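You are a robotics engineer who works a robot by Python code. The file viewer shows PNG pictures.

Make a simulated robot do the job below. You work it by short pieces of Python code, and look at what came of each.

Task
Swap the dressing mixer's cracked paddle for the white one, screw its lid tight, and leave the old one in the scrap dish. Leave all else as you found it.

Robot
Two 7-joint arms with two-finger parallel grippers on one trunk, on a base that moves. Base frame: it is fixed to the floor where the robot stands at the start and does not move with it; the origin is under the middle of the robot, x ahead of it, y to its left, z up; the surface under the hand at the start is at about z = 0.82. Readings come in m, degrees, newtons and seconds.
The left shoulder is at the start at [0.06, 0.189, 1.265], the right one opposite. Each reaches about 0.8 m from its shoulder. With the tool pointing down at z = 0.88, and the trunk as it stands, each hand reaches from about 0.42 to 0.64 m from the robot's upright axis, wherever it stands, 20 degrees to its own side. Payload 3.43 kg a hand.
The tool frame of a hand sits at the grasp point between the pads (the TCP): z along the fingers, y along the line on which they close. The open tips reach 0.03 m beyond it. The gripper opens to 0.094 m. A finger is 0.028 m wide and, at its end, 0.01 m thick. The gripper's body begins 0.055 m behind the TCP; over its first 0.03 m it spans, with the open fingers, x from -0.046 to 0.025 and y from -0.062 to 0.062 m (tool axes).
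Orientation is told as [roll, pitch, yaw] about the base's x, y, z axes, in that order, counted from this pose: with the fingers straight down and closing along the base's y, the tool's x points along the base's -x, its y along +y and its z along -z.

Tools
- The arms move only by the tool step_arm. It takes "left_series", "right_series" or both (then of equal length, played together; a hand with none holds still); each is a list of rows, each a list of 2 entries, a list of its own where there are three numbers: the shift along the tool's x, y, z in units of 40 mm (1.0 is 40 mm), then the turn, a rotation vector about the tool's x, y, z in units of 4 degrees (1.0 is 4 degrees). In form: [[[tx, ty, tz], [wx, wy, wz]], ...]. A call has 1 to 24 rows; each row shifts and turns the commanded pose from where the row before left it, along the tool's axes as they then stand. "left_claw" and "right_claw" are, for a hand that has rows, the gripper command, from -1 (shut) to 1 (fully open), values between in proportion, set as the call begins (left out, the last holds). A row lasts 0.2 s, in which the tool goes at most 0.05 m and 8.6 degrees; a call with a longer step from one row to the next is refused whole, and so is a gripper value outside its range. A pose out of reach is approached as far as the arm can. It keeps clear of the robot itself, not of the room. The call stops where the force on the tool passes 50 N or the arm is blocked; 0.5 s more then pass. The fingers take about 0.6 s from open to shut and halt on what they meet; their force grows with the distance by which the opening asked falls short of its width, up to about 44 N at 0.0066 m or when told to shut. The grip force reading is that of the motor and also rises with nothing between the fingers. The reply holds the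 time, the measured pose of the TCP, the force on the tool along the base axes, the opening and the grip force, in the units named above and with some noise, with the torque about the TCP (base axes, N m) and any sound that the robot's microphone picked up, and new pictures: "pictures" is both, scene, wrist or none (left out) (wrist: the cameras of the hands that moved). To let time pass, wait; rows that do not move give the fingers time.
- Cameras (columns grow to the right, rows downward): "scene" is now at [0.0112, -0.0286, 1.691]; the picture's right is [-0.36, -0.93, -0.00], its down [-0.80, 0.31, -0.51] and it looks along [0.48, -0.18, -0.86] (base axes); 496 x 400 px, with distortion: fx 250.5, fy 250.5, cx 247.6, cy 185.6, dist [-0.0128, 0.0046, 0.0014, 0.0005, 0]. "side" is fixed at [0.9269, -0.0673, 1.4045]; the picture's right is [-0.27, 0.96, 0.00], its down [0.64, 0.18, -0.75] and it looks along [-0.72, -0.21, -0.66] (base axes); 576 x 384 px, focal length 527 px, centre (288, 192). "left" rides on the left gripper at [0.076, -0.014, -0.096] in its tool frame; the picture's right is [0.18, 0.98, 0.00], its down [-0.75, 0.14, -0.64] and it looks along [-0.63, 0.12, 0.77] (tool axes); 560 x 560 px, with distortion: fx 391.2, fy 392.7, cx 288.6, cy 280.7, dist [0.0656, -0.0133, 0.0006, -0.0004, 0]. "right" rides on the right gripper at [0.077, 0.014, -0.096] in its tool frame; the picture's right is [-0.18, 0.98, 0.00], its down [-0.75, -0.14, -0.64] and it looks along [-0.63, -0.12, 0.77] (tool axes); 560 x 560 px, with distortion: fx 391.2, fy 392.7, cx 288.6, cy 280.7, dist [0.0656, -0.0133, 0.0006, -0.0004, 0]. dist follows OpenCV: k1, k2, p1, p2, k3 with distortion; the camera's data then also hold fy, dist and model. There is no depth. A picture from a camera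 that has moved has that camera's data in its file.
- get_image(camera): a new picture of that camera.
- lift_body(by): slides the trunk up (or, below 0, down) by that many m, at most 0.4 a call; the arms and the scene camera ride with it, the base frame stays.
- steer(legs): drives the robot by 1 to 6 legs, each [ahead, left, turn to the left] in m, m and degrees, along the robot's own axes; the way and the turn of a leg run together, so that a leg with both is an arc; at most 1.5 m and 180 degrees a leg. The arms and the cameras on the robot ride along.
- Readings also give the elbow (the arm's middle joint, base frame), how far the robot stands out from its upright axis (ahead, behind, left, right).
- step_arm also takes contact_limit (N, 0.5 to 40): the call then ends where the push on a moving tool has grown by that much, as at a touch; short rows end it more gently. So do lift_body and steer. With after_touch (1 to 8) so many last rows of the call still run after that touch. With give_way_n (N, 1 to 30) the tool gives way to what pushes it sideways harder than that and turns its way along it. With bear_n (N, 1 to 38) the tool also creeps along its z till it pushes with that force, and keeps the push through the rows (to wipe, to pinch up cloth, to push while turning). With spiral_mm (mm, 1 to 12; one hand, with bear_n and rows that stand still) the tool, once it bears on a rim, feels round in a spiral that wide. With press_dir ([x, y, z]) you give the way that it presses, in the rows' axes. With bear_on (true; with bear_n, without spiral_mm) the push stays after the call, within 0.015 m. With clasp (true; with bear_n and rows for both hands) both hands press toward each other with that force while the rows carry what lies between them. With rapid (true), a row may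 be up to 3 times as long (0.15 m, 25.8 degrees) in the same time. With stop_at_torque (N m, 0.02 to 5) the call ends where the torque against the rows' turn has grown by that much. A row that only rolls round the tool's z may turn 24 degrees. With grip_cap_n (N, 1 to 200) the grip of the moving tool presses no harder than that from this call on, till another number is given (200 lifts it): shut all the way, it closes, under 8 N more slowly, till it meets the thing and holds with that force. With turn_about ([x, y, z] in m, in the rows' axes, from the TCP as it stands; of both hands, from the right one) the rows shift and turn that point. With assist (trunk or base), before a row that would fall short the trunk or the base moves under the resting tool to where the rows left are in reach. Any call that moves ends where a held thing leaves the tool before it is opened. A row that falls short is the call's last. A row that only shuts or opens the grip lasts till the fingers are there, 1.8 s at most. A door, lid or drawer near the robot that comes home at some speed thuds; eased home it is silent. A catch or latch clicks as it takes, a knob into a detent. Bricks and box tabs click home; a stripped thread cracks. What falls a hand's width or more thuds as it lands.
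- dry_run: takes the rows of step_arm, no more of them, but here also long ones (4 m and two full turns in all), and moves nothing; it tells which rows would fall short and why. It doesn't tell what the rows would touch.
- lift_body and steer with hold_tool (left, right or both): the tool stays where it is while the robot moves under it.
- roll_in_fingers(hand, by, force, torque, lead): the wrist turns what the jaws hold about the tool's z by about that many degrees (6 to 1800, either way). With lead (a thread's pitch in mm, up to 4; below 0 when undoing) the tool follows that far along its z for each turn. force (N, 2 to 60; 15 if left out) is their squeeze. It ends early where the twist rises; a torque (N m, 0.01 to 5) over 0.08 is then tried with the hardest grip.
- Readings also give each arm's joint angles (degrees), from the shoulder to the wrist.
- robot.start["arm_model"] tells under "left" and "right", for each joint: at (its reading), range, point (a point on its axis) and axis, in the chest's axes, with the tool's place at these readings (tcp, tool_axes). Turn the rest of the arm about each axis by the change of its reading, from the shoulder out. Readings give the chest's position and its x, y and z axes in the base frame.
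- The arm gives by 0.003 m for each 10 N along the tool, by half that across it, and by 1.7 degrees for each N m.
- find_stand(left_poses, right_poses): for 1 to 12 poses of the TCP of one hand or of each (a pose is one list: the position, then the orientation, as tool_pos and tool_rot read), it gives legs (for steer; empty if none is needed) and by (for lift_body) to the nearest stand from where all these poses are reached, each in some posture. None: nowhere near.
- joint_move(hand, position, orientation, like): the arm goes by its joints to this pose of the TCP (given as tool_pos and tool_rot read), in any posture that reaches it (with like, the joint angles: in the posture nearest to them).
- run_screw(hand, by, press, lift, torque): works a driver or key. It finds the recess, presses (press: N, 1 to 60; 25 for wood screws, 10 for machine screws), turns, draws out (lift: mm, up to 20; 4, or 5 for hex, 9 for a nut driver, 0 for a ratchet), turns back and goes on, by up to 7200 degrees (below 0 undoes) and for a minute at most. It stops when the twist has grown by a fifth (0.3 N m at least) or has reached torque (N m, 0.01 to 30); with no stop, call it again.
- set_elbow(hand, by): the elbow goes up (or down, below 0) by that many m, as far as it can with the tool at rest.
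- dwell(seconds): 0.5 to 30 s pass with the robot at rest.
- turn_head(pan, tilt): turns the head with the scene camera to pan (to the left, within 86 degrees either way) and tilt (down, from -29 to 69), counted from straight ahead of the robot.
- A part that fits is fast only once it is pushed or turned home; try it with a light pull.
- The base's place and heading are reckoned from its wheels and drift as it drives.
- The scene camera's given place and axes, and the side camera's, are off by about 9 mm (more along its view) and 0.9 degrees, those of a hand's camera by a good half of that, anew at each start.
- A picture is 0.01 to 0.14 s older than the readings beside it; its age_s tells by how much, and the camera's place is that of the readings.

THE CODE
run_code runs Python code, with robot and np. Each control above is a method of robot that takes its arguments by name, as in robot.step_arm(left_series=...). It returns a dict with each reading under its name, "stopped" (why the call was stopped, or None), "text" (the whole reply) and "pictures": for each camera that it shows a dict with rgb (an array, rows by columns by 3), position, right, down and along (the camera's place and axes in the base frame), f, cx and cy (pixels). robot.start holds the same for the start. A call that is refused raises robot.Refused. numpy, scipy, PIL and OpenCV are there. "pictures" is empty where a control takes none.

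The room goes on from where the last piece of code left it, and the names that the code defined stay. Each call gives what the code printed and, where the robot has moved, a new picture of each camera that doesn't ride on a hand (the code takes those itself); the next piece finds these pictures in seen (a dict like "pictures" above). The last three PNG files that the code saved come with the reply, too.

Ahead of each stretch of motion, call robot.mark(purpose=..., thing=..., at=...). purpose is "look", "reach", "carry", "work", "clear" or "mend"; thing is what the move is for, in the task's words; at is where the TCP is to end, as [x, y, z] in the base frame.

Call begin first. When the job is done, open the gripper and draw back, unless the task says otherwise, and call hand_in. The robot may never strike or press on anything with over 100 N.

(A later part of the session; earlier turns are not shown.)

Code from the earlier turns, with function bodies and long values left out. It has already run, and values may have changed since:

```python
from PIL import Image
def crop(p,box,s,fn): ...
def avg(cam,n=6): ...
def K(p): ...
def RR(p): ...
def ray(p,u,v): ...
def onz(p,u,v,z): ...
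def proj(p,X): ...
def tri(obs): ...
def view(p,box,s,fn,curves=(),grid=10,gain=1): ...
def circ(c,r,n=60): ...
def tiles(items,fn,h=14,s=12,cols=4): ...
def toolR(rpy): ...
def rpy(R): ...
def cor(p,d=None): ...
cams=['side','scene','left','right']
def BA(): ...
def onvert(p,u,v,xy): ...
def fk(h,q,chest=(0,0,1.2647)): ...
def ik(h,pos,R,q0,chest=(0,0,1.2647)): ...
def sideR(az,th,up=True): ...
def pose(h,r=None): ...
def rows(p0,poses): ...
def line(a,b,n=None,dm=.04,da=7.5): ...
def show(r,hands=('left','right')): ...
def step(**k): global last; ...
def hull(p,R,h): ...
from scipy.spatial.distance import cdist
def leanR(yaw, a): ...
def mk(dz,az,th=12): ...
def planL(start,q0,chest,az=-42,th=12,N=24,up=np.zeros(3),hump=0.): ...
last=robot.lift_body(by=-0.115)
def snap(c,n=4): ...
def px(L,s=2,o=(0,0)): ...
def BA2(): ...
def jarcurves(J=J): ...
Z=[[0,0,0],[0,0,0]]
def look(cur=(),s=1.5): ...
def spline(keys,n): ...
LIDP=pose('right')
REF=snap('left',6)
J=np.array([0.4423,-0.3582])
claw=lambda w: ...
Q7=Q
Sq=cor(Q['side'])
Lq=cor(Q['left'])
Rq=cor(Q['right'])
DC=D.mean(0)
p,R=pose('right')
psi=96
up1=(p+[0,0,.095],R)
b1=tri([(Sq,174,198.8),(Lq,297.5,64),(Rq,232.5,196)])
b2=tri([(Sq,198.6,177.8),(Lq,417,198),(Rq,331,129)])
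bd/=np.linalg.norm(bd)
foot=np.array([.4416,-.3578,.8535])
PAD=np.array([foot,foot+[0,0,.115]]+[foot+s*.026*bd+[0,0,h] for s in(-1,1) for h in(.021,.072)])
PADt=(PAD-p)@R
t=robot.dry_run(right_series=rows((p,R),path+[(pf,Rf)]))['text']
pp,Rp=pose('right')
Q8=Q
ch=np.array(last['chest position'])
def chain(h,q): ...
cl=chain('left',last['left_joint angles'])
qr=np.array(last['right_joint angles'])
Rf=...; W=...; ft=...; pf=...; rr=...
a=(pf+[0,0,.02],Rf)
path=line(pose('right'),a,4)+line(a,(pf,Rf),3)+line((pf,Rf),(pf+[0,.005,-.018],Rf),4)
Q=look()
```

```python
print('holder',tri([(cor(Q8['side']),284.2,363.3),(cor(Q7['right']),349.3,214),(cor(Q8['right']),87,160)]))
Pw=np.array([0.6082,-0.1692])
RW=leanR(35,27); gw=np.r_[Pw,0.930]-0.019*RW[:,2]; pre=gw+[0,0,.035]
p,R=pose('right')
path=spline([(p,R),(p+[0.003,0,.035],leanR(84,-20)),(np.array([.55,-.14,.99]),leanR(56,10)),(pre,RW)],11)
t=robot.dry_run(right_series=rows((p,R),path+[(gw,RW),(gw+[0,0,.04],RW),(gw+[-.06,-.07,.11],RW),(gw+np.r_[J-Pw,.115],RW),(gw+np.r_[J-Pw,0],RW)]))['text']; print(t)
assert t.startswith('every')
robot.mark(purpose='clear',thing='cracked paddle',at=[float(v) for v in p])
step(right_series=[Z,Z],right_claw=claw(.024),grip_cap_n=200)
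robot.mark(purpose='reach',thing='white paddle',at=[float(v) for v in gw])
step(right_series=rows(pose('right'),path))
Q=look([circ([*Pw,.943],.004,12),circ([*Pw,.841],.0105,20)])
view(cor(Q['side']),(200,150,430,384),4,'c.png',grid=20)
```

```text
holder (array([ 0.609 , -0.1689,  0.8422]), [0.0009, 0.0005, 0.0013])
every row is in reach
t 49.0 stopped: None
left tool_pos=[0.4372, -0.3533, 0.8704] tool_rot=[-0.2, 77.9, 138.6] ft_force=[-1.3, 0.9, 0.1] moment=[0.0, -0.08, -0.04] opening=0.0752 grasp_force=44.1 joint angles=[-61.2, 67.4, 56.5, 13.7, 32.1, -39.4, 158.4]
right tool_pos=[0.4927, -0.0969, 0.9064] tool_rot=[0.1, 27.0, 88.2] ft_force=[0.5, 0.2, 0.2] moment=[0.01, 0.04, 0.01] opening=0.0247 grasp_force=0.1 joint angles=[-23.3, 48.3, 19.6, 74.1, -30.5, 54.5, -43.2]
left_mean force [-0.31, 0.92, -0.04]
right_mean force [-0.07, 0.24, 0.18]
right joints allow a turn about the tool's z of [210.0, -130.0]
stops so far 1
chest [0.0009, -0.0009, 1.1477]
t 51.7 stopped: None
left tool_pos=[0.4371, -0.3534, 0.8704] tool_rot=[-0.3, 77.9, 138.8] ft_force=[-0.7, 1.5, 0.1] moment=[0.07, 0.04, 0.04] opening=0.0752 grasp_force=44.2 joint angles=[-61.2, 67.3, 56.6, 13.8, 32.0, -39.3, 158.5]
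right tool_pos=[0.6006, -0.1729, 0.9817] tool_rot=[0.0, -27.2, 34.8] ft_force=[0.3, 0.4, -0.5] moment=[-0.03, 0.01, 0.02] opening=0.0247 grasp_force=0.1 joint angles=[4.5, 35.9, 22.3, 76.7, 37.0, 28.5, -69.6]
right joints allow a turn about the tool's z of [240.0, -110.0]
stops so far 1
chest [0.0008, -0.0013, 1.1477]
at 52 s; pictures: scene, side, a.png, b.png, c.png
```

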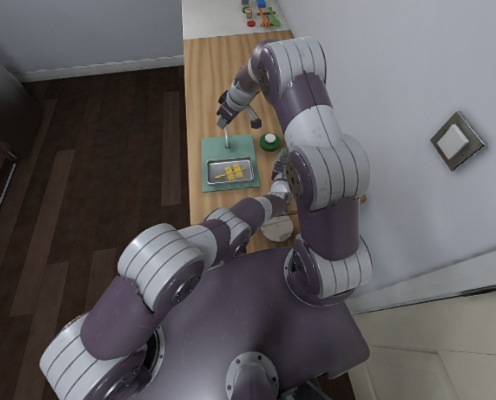

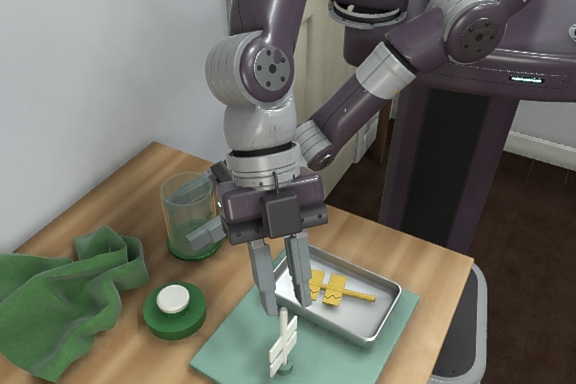

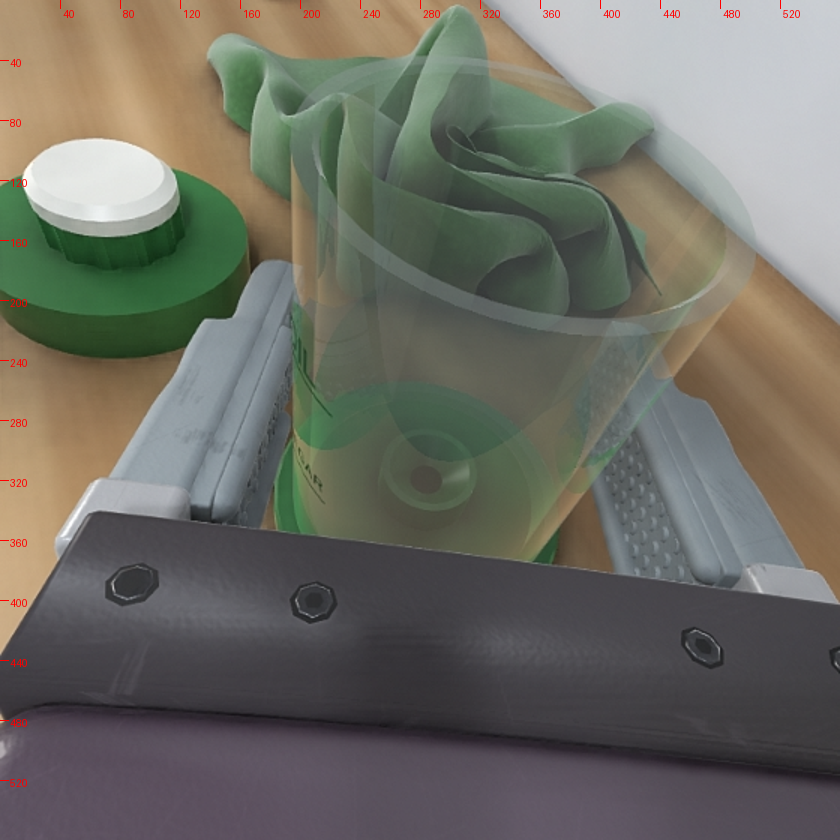

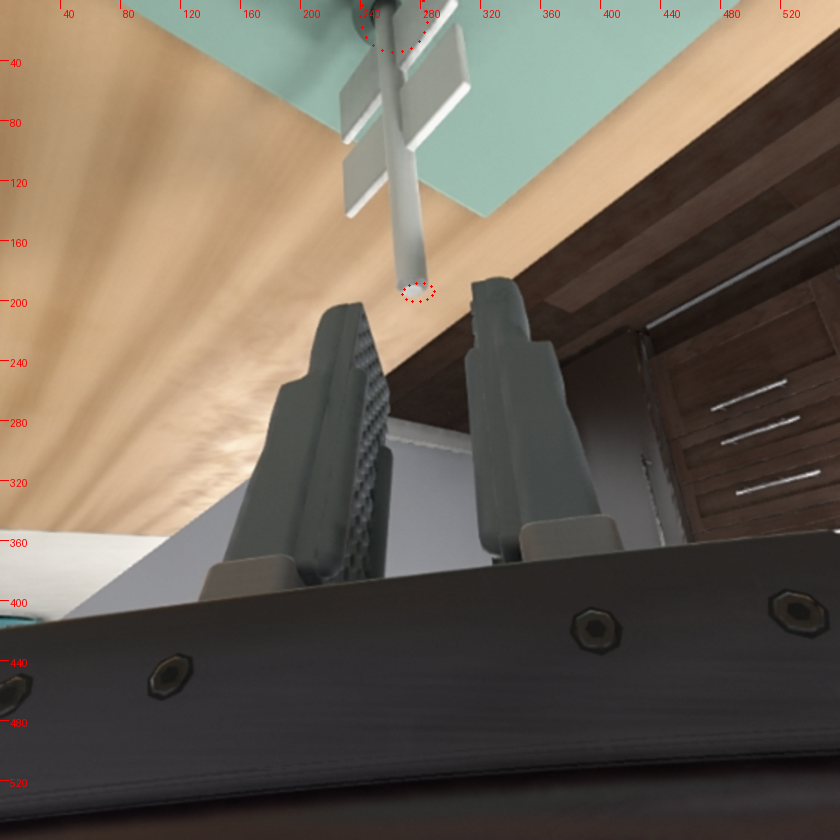

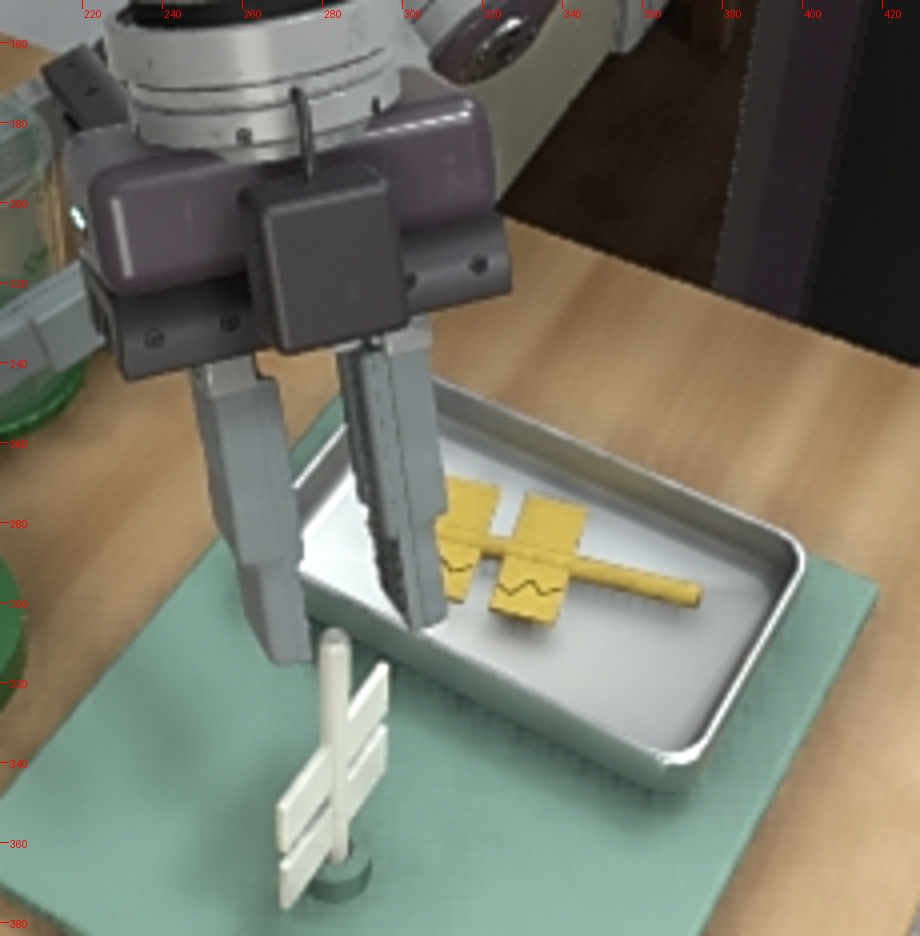

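```python
gw=gw+[.0005,-.0007,0]
robot.mark(purpose='reach',thing='white paddle',at=[float(v) for v in gw])
step(right_series=rows(pose('right'),line(pose('right'),(gw,RW),3)))
e=RW.T@(gw-pose('right')[0]); print('err',e)
step(right_series=[[[0,float(e[1]/.04) if abs(e[1])>.0012 else 0,0],[0,0,0]],Z,Z],right_claw=-1,grip_cap_n=35)
GW=pose('right'); Q9={c:snap(c,2) for c in cams}
p,R=GW
robot.mark(purpose='carry',thing='white paddle',at=[float(v) for v in gw+np.r_[J-Pw,0]])
step(right_series=rows((p,R),[(p+[0,0,d],R) for d in (.002,.005,.009,.014,.019,.024)]),contact_limit=8)
Q=look()
view(cor(Q['side']),(200,150,430,384),4,'c.png',grid=20)
```

```text
t 52.7 stopped: None
left tool_pos=[0.4371, -0.3534, 0.8704] tool_rot=[-0.3, 77.9, 138.8] ft_force=[-0.2, 0.6, 0.8] moment=[0.09, 0.04, 0.04] opening=0.0752 grasp_force=44.1 joint angles=[-61.2, 67.2, 56.7, 13.8, 32.0, -39.4, 158.5]
right tool_pos=[0.6015, -0.1755, 0.9453] tool_rot=[0.1, -27.0, 34.9] ft_force=[-0.6, 0.2, 0.7] moment=[0.01, -0.01, 0.04] opening=0.0247 grasp_force=0.0 joint angles=[4.8, 39.1, 25.1, 74.2, 41.2, 25.9, -74.8]
right joints allow a turn about the tool's z of [250.0, -110.0]
stops so far 1
chest [0.0027, -0.0015, 1.1485]
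err [-0.0012  0.0005 -0.0012]
t 54.1 stopped: None
left tool_pos=[0.4371, -0.3535, 0.8704] tool_rot=[-0.3, 77.9, 138.8] ft_force=[-1.0, 1.7, -0.1] moment=[-0.05, 0.03, -0.03] opening=0.0752 grasp_force=43.7 joint angles=[-61.2, 67.3, 56.6, 13.7, 32.0, -39.4, 158.5]
right tool_pos=[0.6019, -0.1756, 0.9453] tool_rot=[0.1, -27.0, 34.8] ft_force=[-0.8, -0.1, 1.6] moment=[-0.01, 0.05, 0.02] opening=0.0065 grasp_force=39.5 joint angles=[4.8, 39.4, 24.8, 73.9, 41.0, 26.3, -74.4]
left_mean force [-0.22, 1.18, 0.83]
right_mean force [-0.19, 0.11, 0.35]
right joints allow a turn about the tool's z of [250.0, -110.0]
stops so far 1
chest [0.0024, -0.0015, 1.1485]
t 55.7 stopped: None
left tool_pos=[0.4371, -0.3535, 0.8704] tool_rot=[-0.2, 77.9, 138.7] ft_force=[-0.6, 1.4, 0.5] moment=[-0.04, 0.02, -0.01] opening=0.0752 grasp_force=43.7 joint angles=[-61.2, 67.3, 56.6, 13.7, 32.0, -39.4, 158.5]
right tool_pos=[0.6007, -0.1766, 0.9696] tool_rot=[0.0, -27.0, 34.8] ft_force=[-0.2, -0.5, -0.1] moment=[0.0, 0.02, -0.02] opening=0.0065 grasp_force=39.0 joint angles=[4.8, 37.2, 23.1, 75.3, 37.7, 28.3, -70.8]
right joints allow a turn about the tool's z of [240.0, -110.0]
stops so far 1
chest [0.0025, -0.0016, 1.1485]
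at 56 s; pictures: scene, side, a.png, b.png, c.png
```

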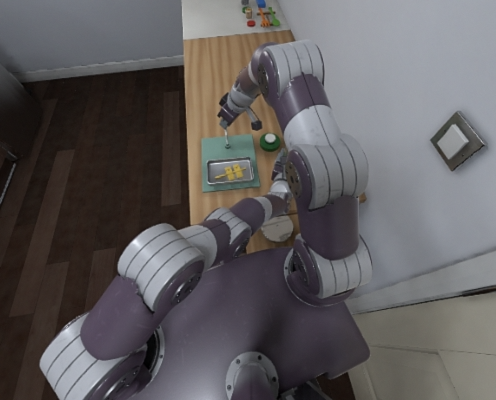

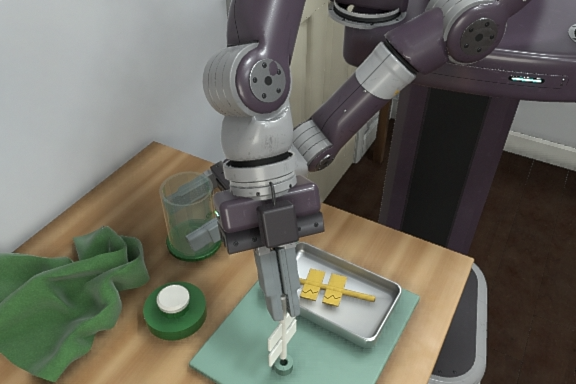

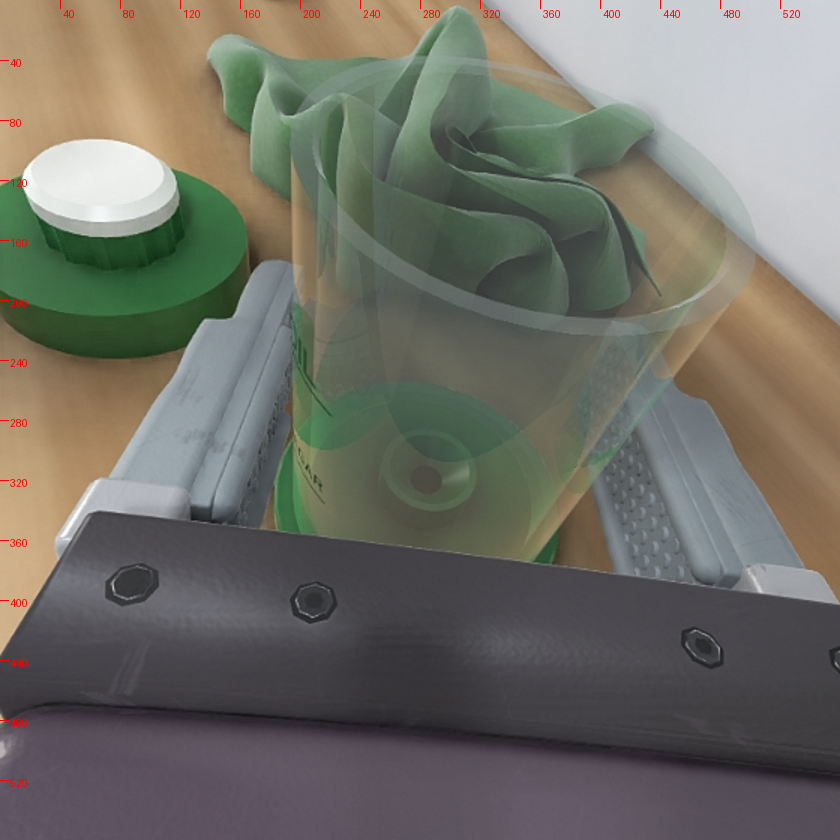

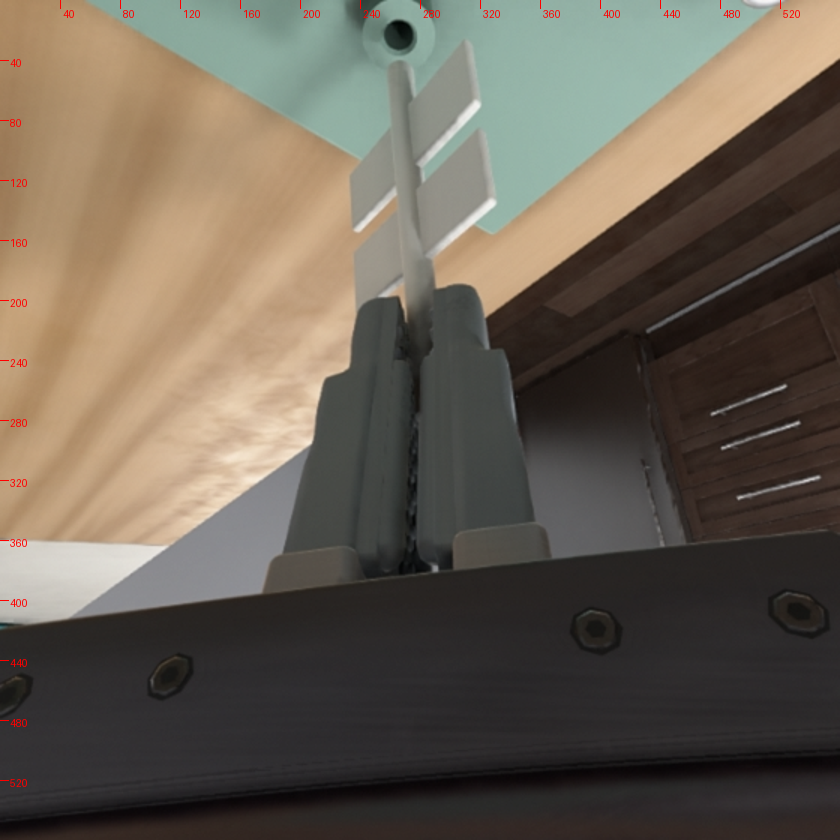

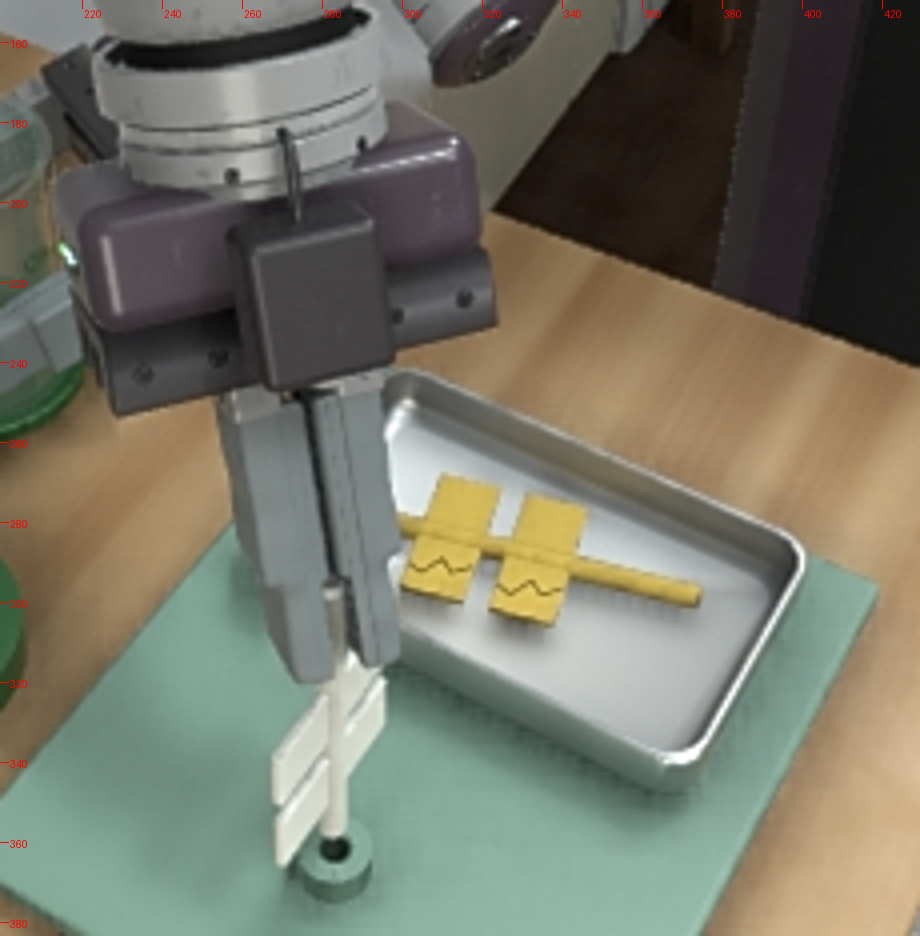

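```python
FT=GW[1].T@(np.array([.6087,-.1697,.8295])-GW[0])
Jn=np.array([.4418,-.3578])
def at_foot(z,xy=None): return np.r_[Jn if xy is None else xy,z]-RW@FT
p,R=pose('right')
path=spline([(p,R),(p+[-.015,-.02,.05],RW),(at_foot(.95)+[.06,.07,0],RW),(at_foot(.948)+[.008,.009,0],RW),(at_foot(.925),RW)],10)
t=robot.dry_run(right_series=rows((p,R),path+[(at_foot(.826),RW)]))['text']; print(t); assert t.startswith('every')
robot.mark(purpose='carry',thing='white paddle',at=[float(v) for v in at_foot(.828)])
step(right_series=rows((p,R),path))
assert last['stopped'] is None
p,R=pose('right'); print('foot',p+R@FT); assert np.linalg.norm((p+R@FT)[:2]-Jn)<.004
step(right_series=rows((p,R),line((p,R),(p+[0,0,.853-(p+R@FT)[2]],R),6)),contact_limit=4)
p,R=pose('right'); print('foot',p+R@FT)
Q=look()
a=Q['left']['rgb'];b=Q7['left']['rgb']
Image.fromarray(np.hstack([a[180:380,220:420],b[180:380,220:420]])).resize((1600,800),Image.BICUBIC).save('a.png')
a=Q['side']['rgb'];b=Q7['side']['rgb']
Image.fromarray(np.hstack([a[150:260,150:230],b[150:260,150:230]])).resize((1280,880),Image.BICUBIC).save('c.png')
```

```text
every row is in reach
t 58.2 stopped: None
left tool_pos=[0.4373, -0.3537, 0.8704] tool_rot=[-0.2, 77.9, 138.7] ft_force=[1.4, -0.4, 0.2] moment=[-0.01, 0.01, 0.01] opening=0.0752 grasp_force=43.9 joint angles=[-61.1, 67.4, 56.6, 13.6, 31.8, -39.4, 158.7]
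right tool_pos=[0.4368, -0.3634, 1.0431] tool_rot=[-0.1, -26.8, 35.3] ft_force=[-0.1, -0.5, 0.0] moment=[-0.01, -0.01, 0.01] opening=0.0065 grasp_force=38.9 joint angles=[37.0, 11.7, 29.7, 95.0, 39.9, 41.9, -102.3]
right joints allow a turn about the tool's z of [270.0, -70.0]
stops so far 1
chest [0.0002, -0.0026, 1.1472]
foot [ 0.4434 -0.358   0.9273]
t 61.5 stopped: None
left tool_pos=[0.4373, -0.3537, 0.8704] tool_rot=[-0.3, 77.8, 138.7] ft_force=[0.6, 0.4, 1.1] moment=[-0.01, 0.04, -0.02] opening=0.0752 grasp_force=44.1 joint angles=[-61.1, 67.2, 56.7, 13.7, 31.9, -39.4, 158.7]
right tool_pos=[0.4346, -0.3637, 0.9677] tool_rot=[-0.1, -26.7, 35.3] ft_force=[0.1, 0.2, 0.3] moment=[-0.02, 0.0, 0.0] opening=0.0065 grasp_force=39.4 joint angles=[37.0, 17.7, 37.8, 91.7, 49.4, 34.2, -114.2]
right joints allow a turn about the tool's z of [290.0, -60.0]
stops so far 1
chest [0.0004, -0.0028, 1.1472]
foot [ 0.4411 -0.3584  0.8519]
at 62 s; pictures: scene, side, b.png, a.png, c.png
```

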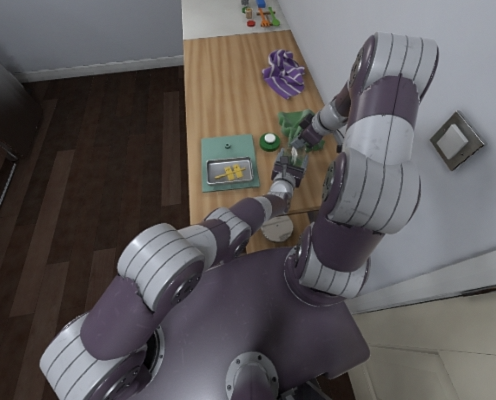

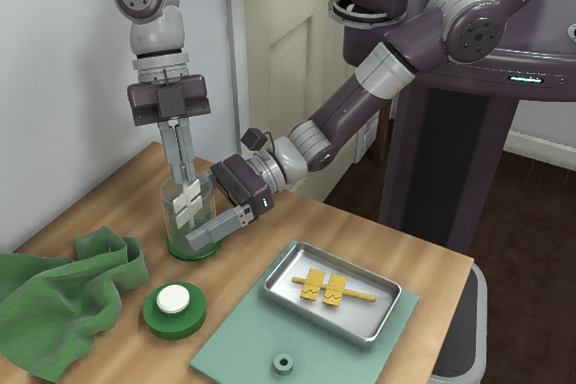

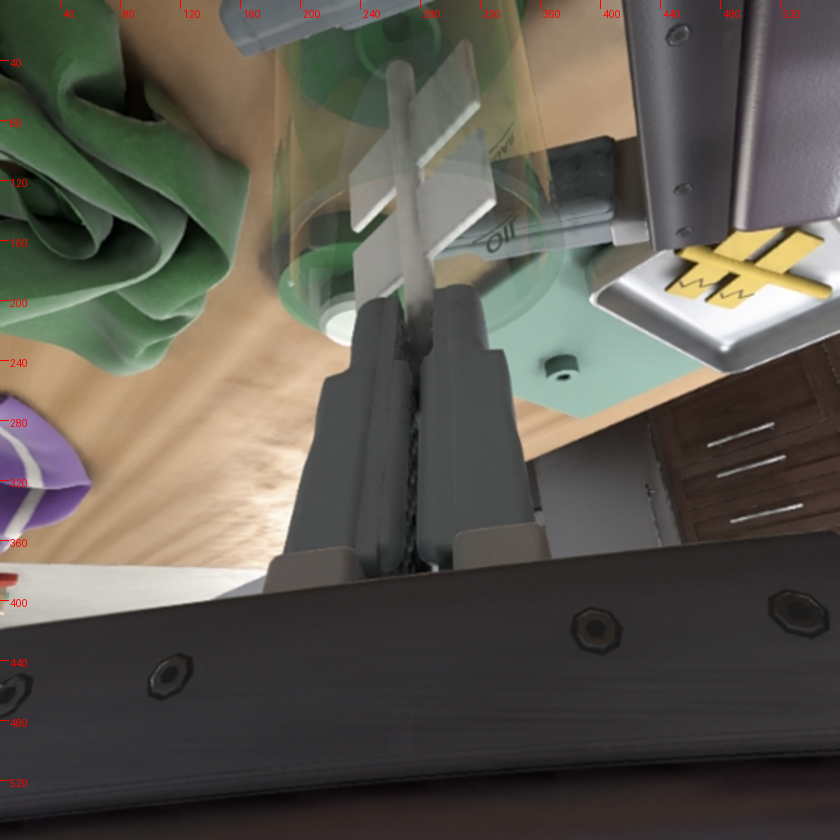

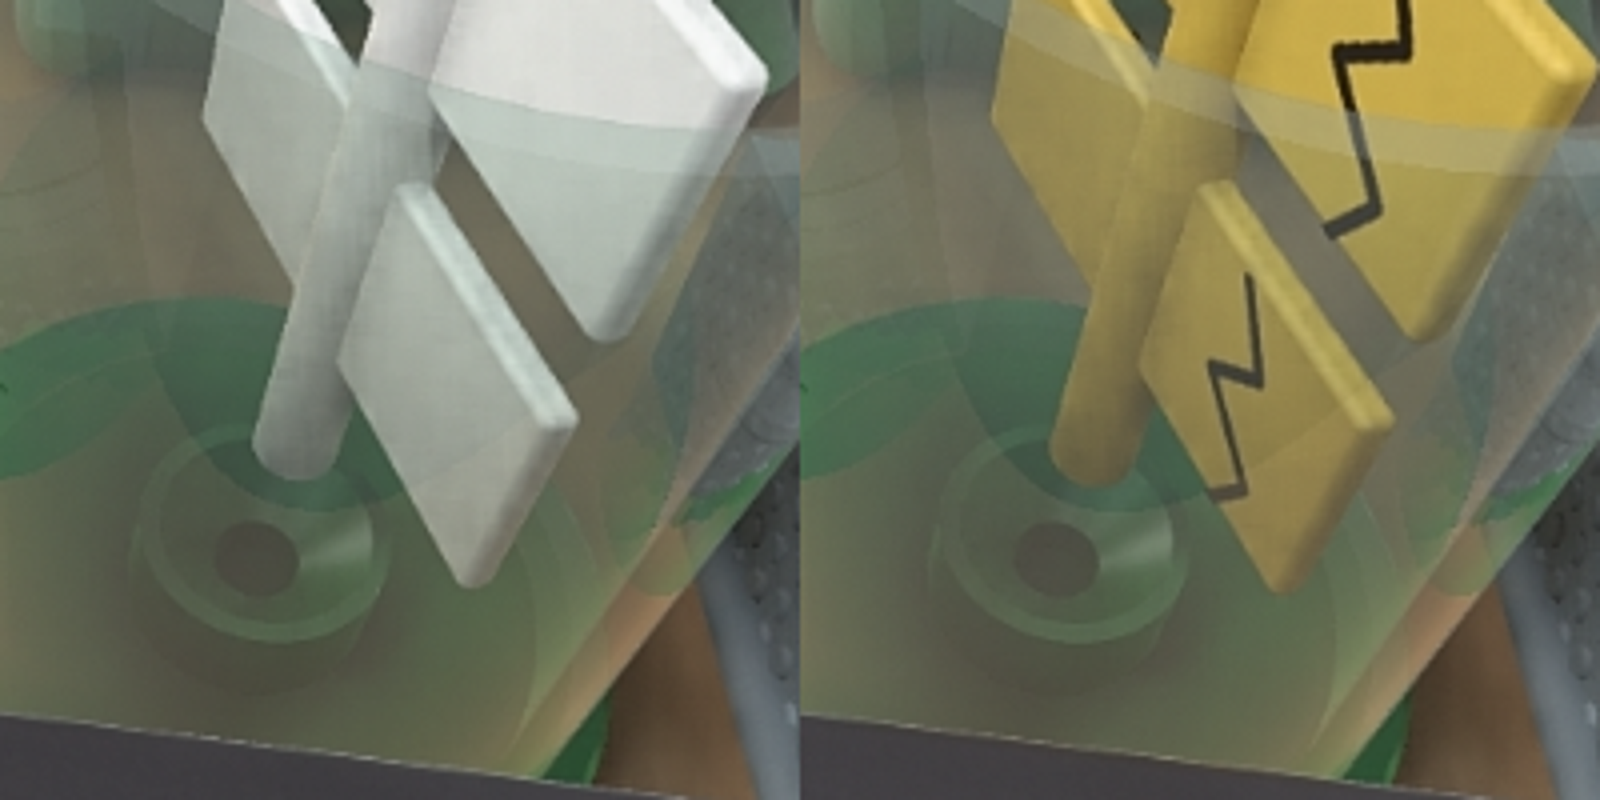

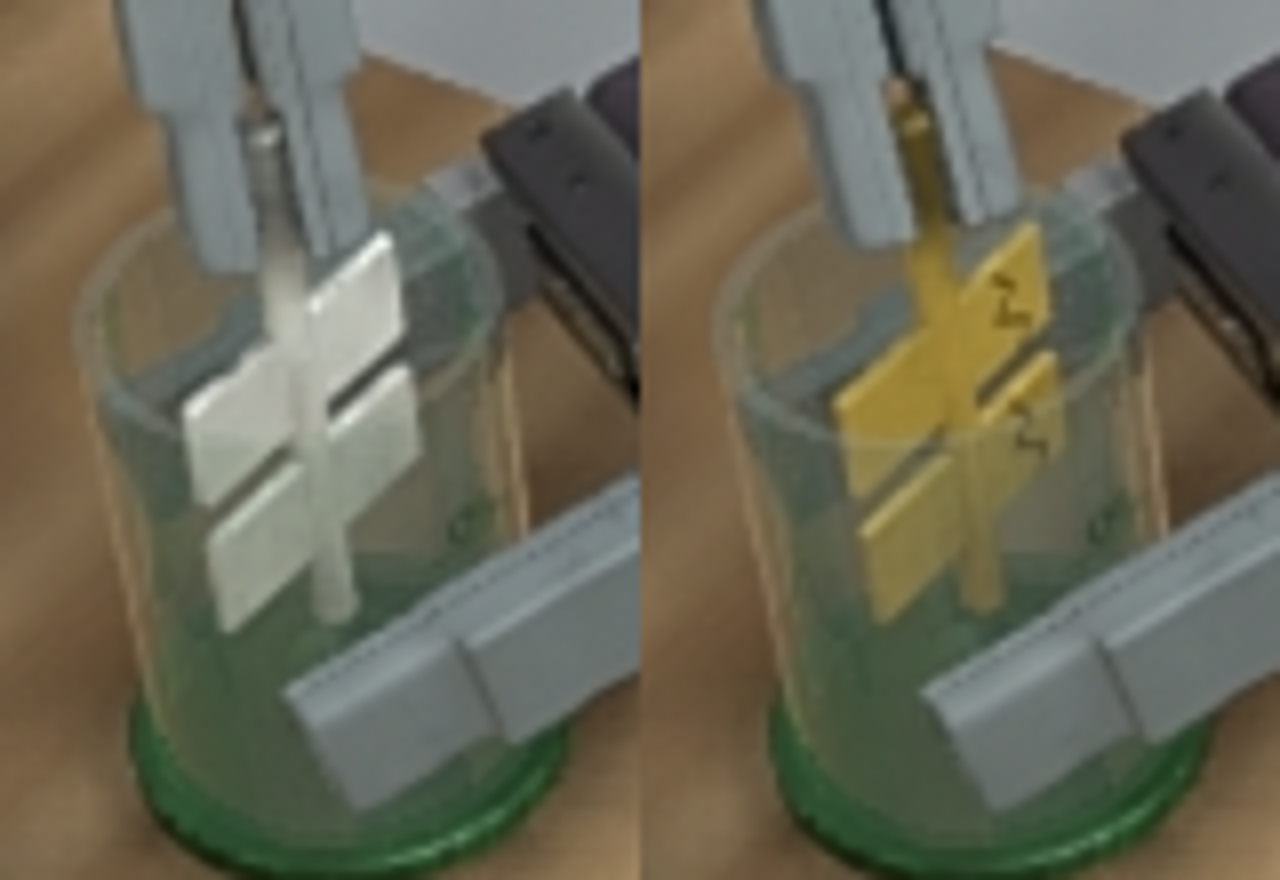

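```python
p,R=pose('right')
robot.mark(purpose='work',thing='white paddle',at=[float(v) for v in p+[0,0,-.025]])
step(right_series=rows((p,R),[(p+[0,0,-d],R) for d in (.005,.010,.014,.017,.019,.021,.023,.0245,.026,.0275,.029)]),contact_limit=12)
print(last['text'])
p,R=pose('right'); print('foot',p+R@FT)
Q=look()
def cmp(a,b,box,s,fn):
    x0,y0,x1,y1=box; im=np.hstack([a['rgb'][y0:y1,x0:x1],b['rgb'][y0:y1,x0:x1]]); Image.fromarray(im).resize((int(im.shape[1]*s),int(im.shape[0]*s)),Image.BICUBIC).save(fn)
cmp(Q['left'],REF,(220,0,440,380),3,'a.png')
```

```text
t 64.0 stopped: None
left tool_pos=[0.4372, -0.3537, 0.8704] tool_rot=[-0.3, 77.8, 138.7] ft_force=[1.0, -1.8, 0.5] moment=[0.01, 0.01, 0.03] opening=0.0752 grasp_force=43.6 joint angles=[-61.1, 67.7, 56.3, 13.6, 31.9, -39.2, 158.6]
right tool_pos=[0.4363, -0.3632, 0.9436] tool_rot=[-0.1, -26.9, 35.3] ft_force=[-1.3, 1.0, 10.8] moment=[0.1, 0.02, 0.02] opening=0.0065 grasp_force=39.5 joint angles=[37.0, 20.3, 40.6, 89.2, 52.8, 32.6, -118.3]
right joints allow a turn about the tool's z of [300.0, -60.0]
stops so far 1
chest [0.0002, -0.0015, 1.1476]
t: 64.0
left_tool_pos: [0.4372, -0.3537, 0.8704]
left_tool_rot: [-0.3, 77.8, 138.7]
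left_ft_force: [1.0, -1.8, 0.5]
left_moment: [0.01, 0.01, 0.03]
left_opening: 0.0752
left_grasp_force: 43.6
left_joint angles: [-61.1, 67.7, 56.3, 13.6, 31.9, -39.2, 158.6]
left_elbow: [0.1868, -0.0366, 1.09]
right_tool_pos: [0.4363, -0.3632, 0.9436]
right_tool_rot: [-0.1, -26.9, 35.3]
right_ft_force: [-1.3, 1.0, 10.8]
right_moment: [0.1, 0.02, 0.02]
right_opening: 0.0065
right_grasp_force: 39.5
right_joint angles: [37.0, 20.3, 40.6, 89.2, 52.8, 32.6, -118.3]
right_elbow: [0.2227, -0.3121, 1.3441]
right joints allow a turn about the tool's z of: [300.0, -60.0]
trunk travel left (down, up): [-0.721, 0.269]
robot x, y, heading: [-0.0005, -0.0003, 0.1]
stands out: [0.493, 0.23, 0.276, 0.463]
chest position: [0.0002, -0.0015, 1.1476]
chest axes: [[1.0, 0.0, -0.0004], [0.0, 1.0, 0.0013], [0.0004, -0.0013, 1.0]]
head pan, tilt: [-20.9, 59.1]
stops so far: 1
foot [ 0.4431 -0.3577  0.8278]
at 64 s; pictures: scene, side, b.png, a.png
```

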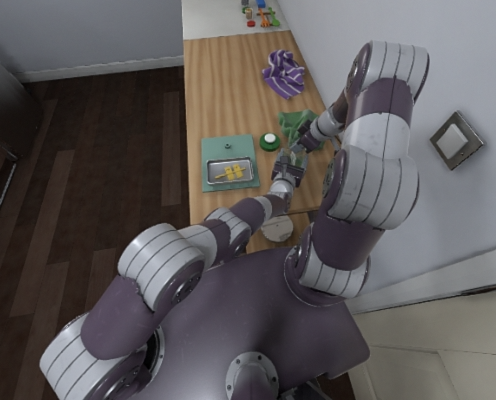

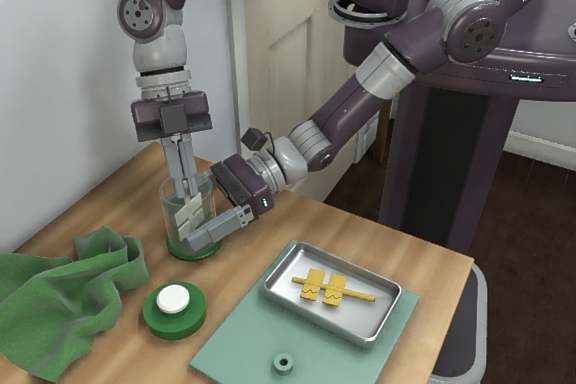

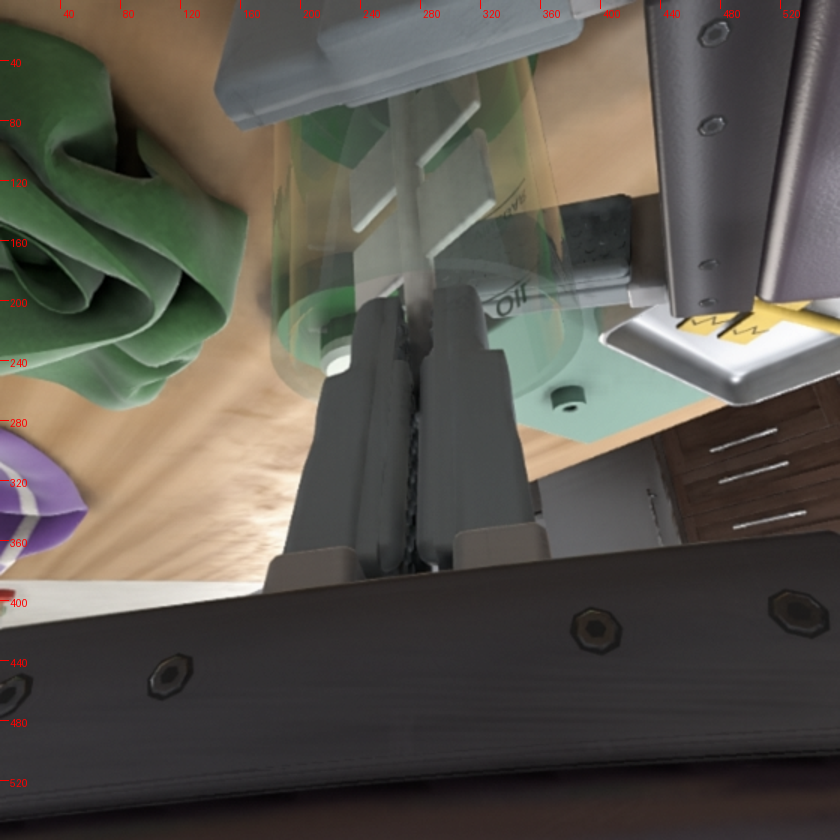

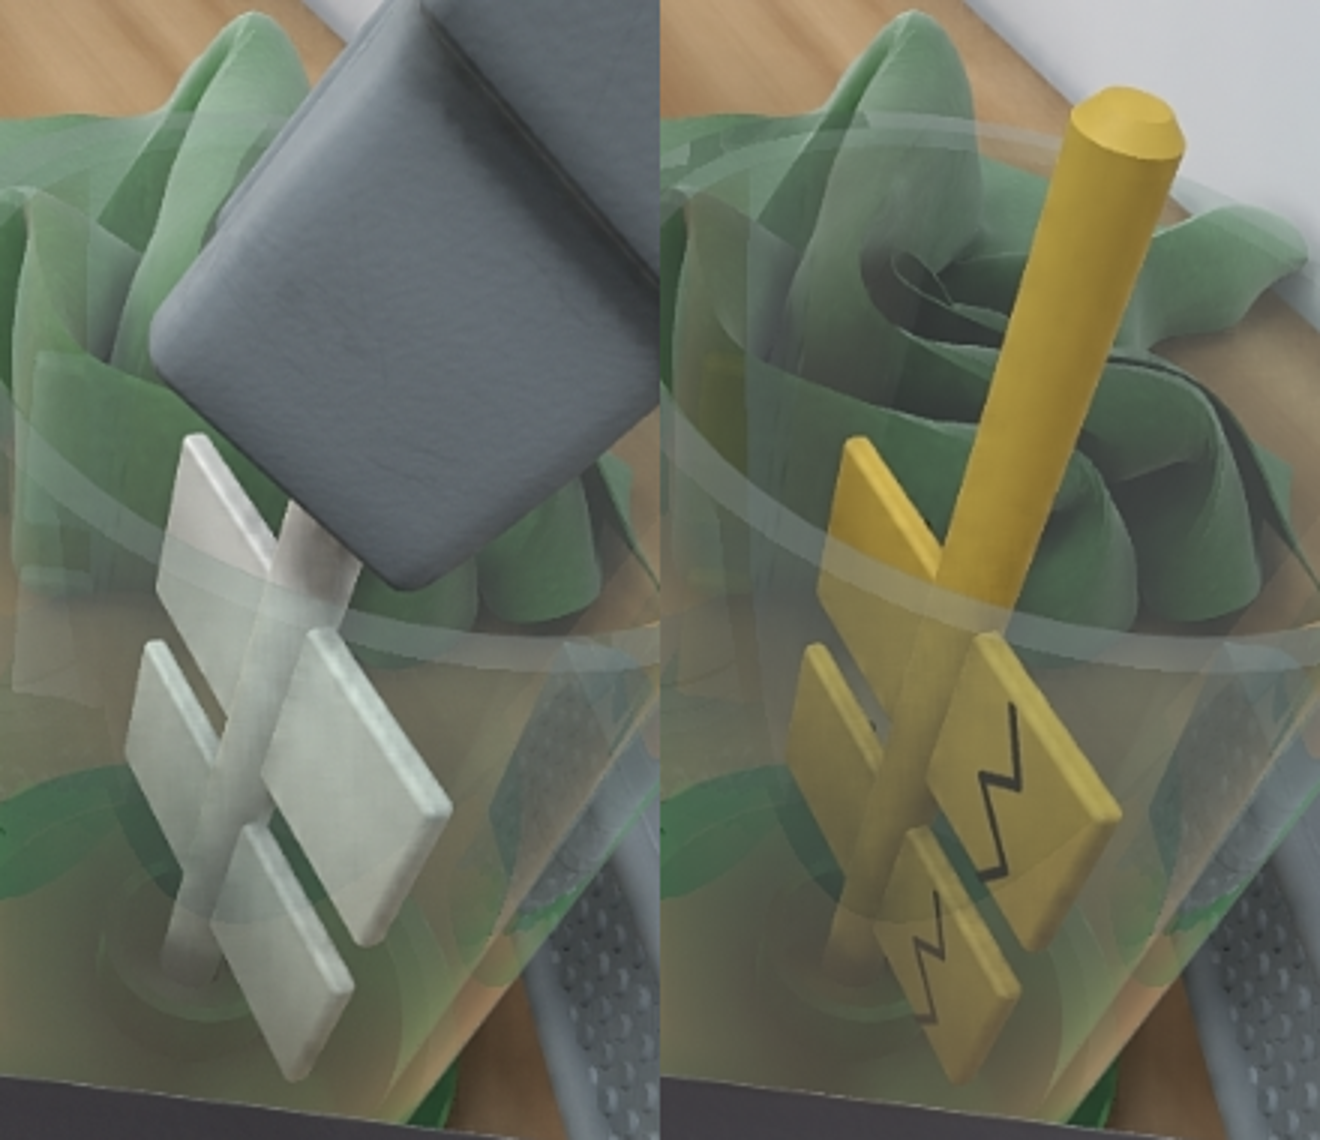

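```python
p,R=pose('right')
robot.mark(purpose='clear',thing='white paddle',at=[float(v) for v in p+[0,0,.045]])
step(right_series=rows((p,R),[(p+[-.0003,.0002,.003],R)]))
step(right_series=[Z,Z]+rows((p,R),[(p+[0,0,d],R) for d in(.008,.025,.048)]),right_claw=claw(.021),grip_cap_n=200)
p,R=pose('right')
preLid=(LIDP[0]+[0,0,.05],toolR([0,0,75]))
path=spline([(p,R),(np.array([.485,-.357,.998]),leanR(48,18)),(np.array([.551,-.333,.965]),leanR(66,7)),preLid],8)
t=robot.dry_run(right_series=rows((p,R),path))['text']; print(t); assert t.startswith('every')
robot.mark(purpose='reach',thing='lid',at=[float(v) for v in LIDP[0]])
step(right_series=rows((p,R),path),right_claw=1)
Q=look([circ([*LIDP[0][:2],.8395],.0394)])
cmp(Q['left'],REF,(220,0,440,380),3,'a.png')
```

```text
t 64.5 stopped: None
left tool_pos=[0.4372, -0.3537, 0.8704] tool_rot=[-0.3, 77.8, 138.7] ft_force=[0.0, 1.4, 2.2] moment=[0.09, 0.04, 0.02] opening=0.0752 grasp_force=44.0 joint angles=[-61.1, 67.4, 56.5, 13.7, 31.9, -39.3, 158.6]
right tool_pos=[0.4358, -0.3636, 0.9436] tool_rot=[-0.1, -27.2, 35.2] ft_force=[0.9, -1.2, 2.6] moment=[-0.12, -0.07, 0.0] opening=0.0065 grasp_force=39.1 joint angles=[37.3, 19.9, 40.9, 89.3, 53.3, 32.7, -118.9]
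right joints allow a turn about the tool's z of [300.0, -60.0]
stops so far 1
chest [0.0005, -0.003, 1.1485]
t 66.2 stopped: None
left tool_pos=[0.4373, -0.3538, 0.8704] tool_rot=[-0.2, 77.9, 138.7] ft_force=[-1.1, 1.8, 1.2] moment=[-0.02, 0.0, 0.04] opening=0.0752 grasp_force=44.1 joint angles=[-61.1, 67.3, 56.7, 13.7, 31.8, -39.4, 158.7]
right tool_pos=[0.4354, -0.3636, 0.9896] tool_rot=[0.0, -27.0, 35.2] ft_force=[-0.8, -0.4, 0.3] moment=[-0.01, -0.01, 0.0] opening=0.0204 grasp_force=0.0 joint angles=[37.2, 15.3, 36.2, 92.8, 46.7, 36.4, -110.9]
right joints allow a turn about the tool's z of [290.0, -70.0]
stops so far 1
chest [0.0008, -0.0034, 1.1486]
every row is in reach
t 68.3 stopped: None
left tool_pos=[0.4368, -0.3533, 0.8704] tool_rot=[-0.2, 77.7, 138.8] ft_force=[0.2, 1.2, 0.6] moment=[0.05, 0.05, -0.01] opening=0.0752 grasp_force=44.4 joint angles=[-61.2, 67.1, 56.8, 13.8, 32.0, -39.4, 158.6]
right tool_pos=[0.5704, -0.3263, 0.8995] tool_rot=[0.4, 0.2, 75.2] ft_force=[0.1, -0.3, -0.3] moment=[-0.01, -0.04, 0.03] opening=0.094 grasp_force=0.1 joint angles=[14.9, 56.3, 17.0, 55.5, -0.3, 51.4, -89.9]
right joints allow a turn about the tool's z of [260.0, -80.0]
stops so far 1
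chest [0.0024, -0.0011, 1.1486]
at 68 s; pictures: scene, side, b.png, a.png
```

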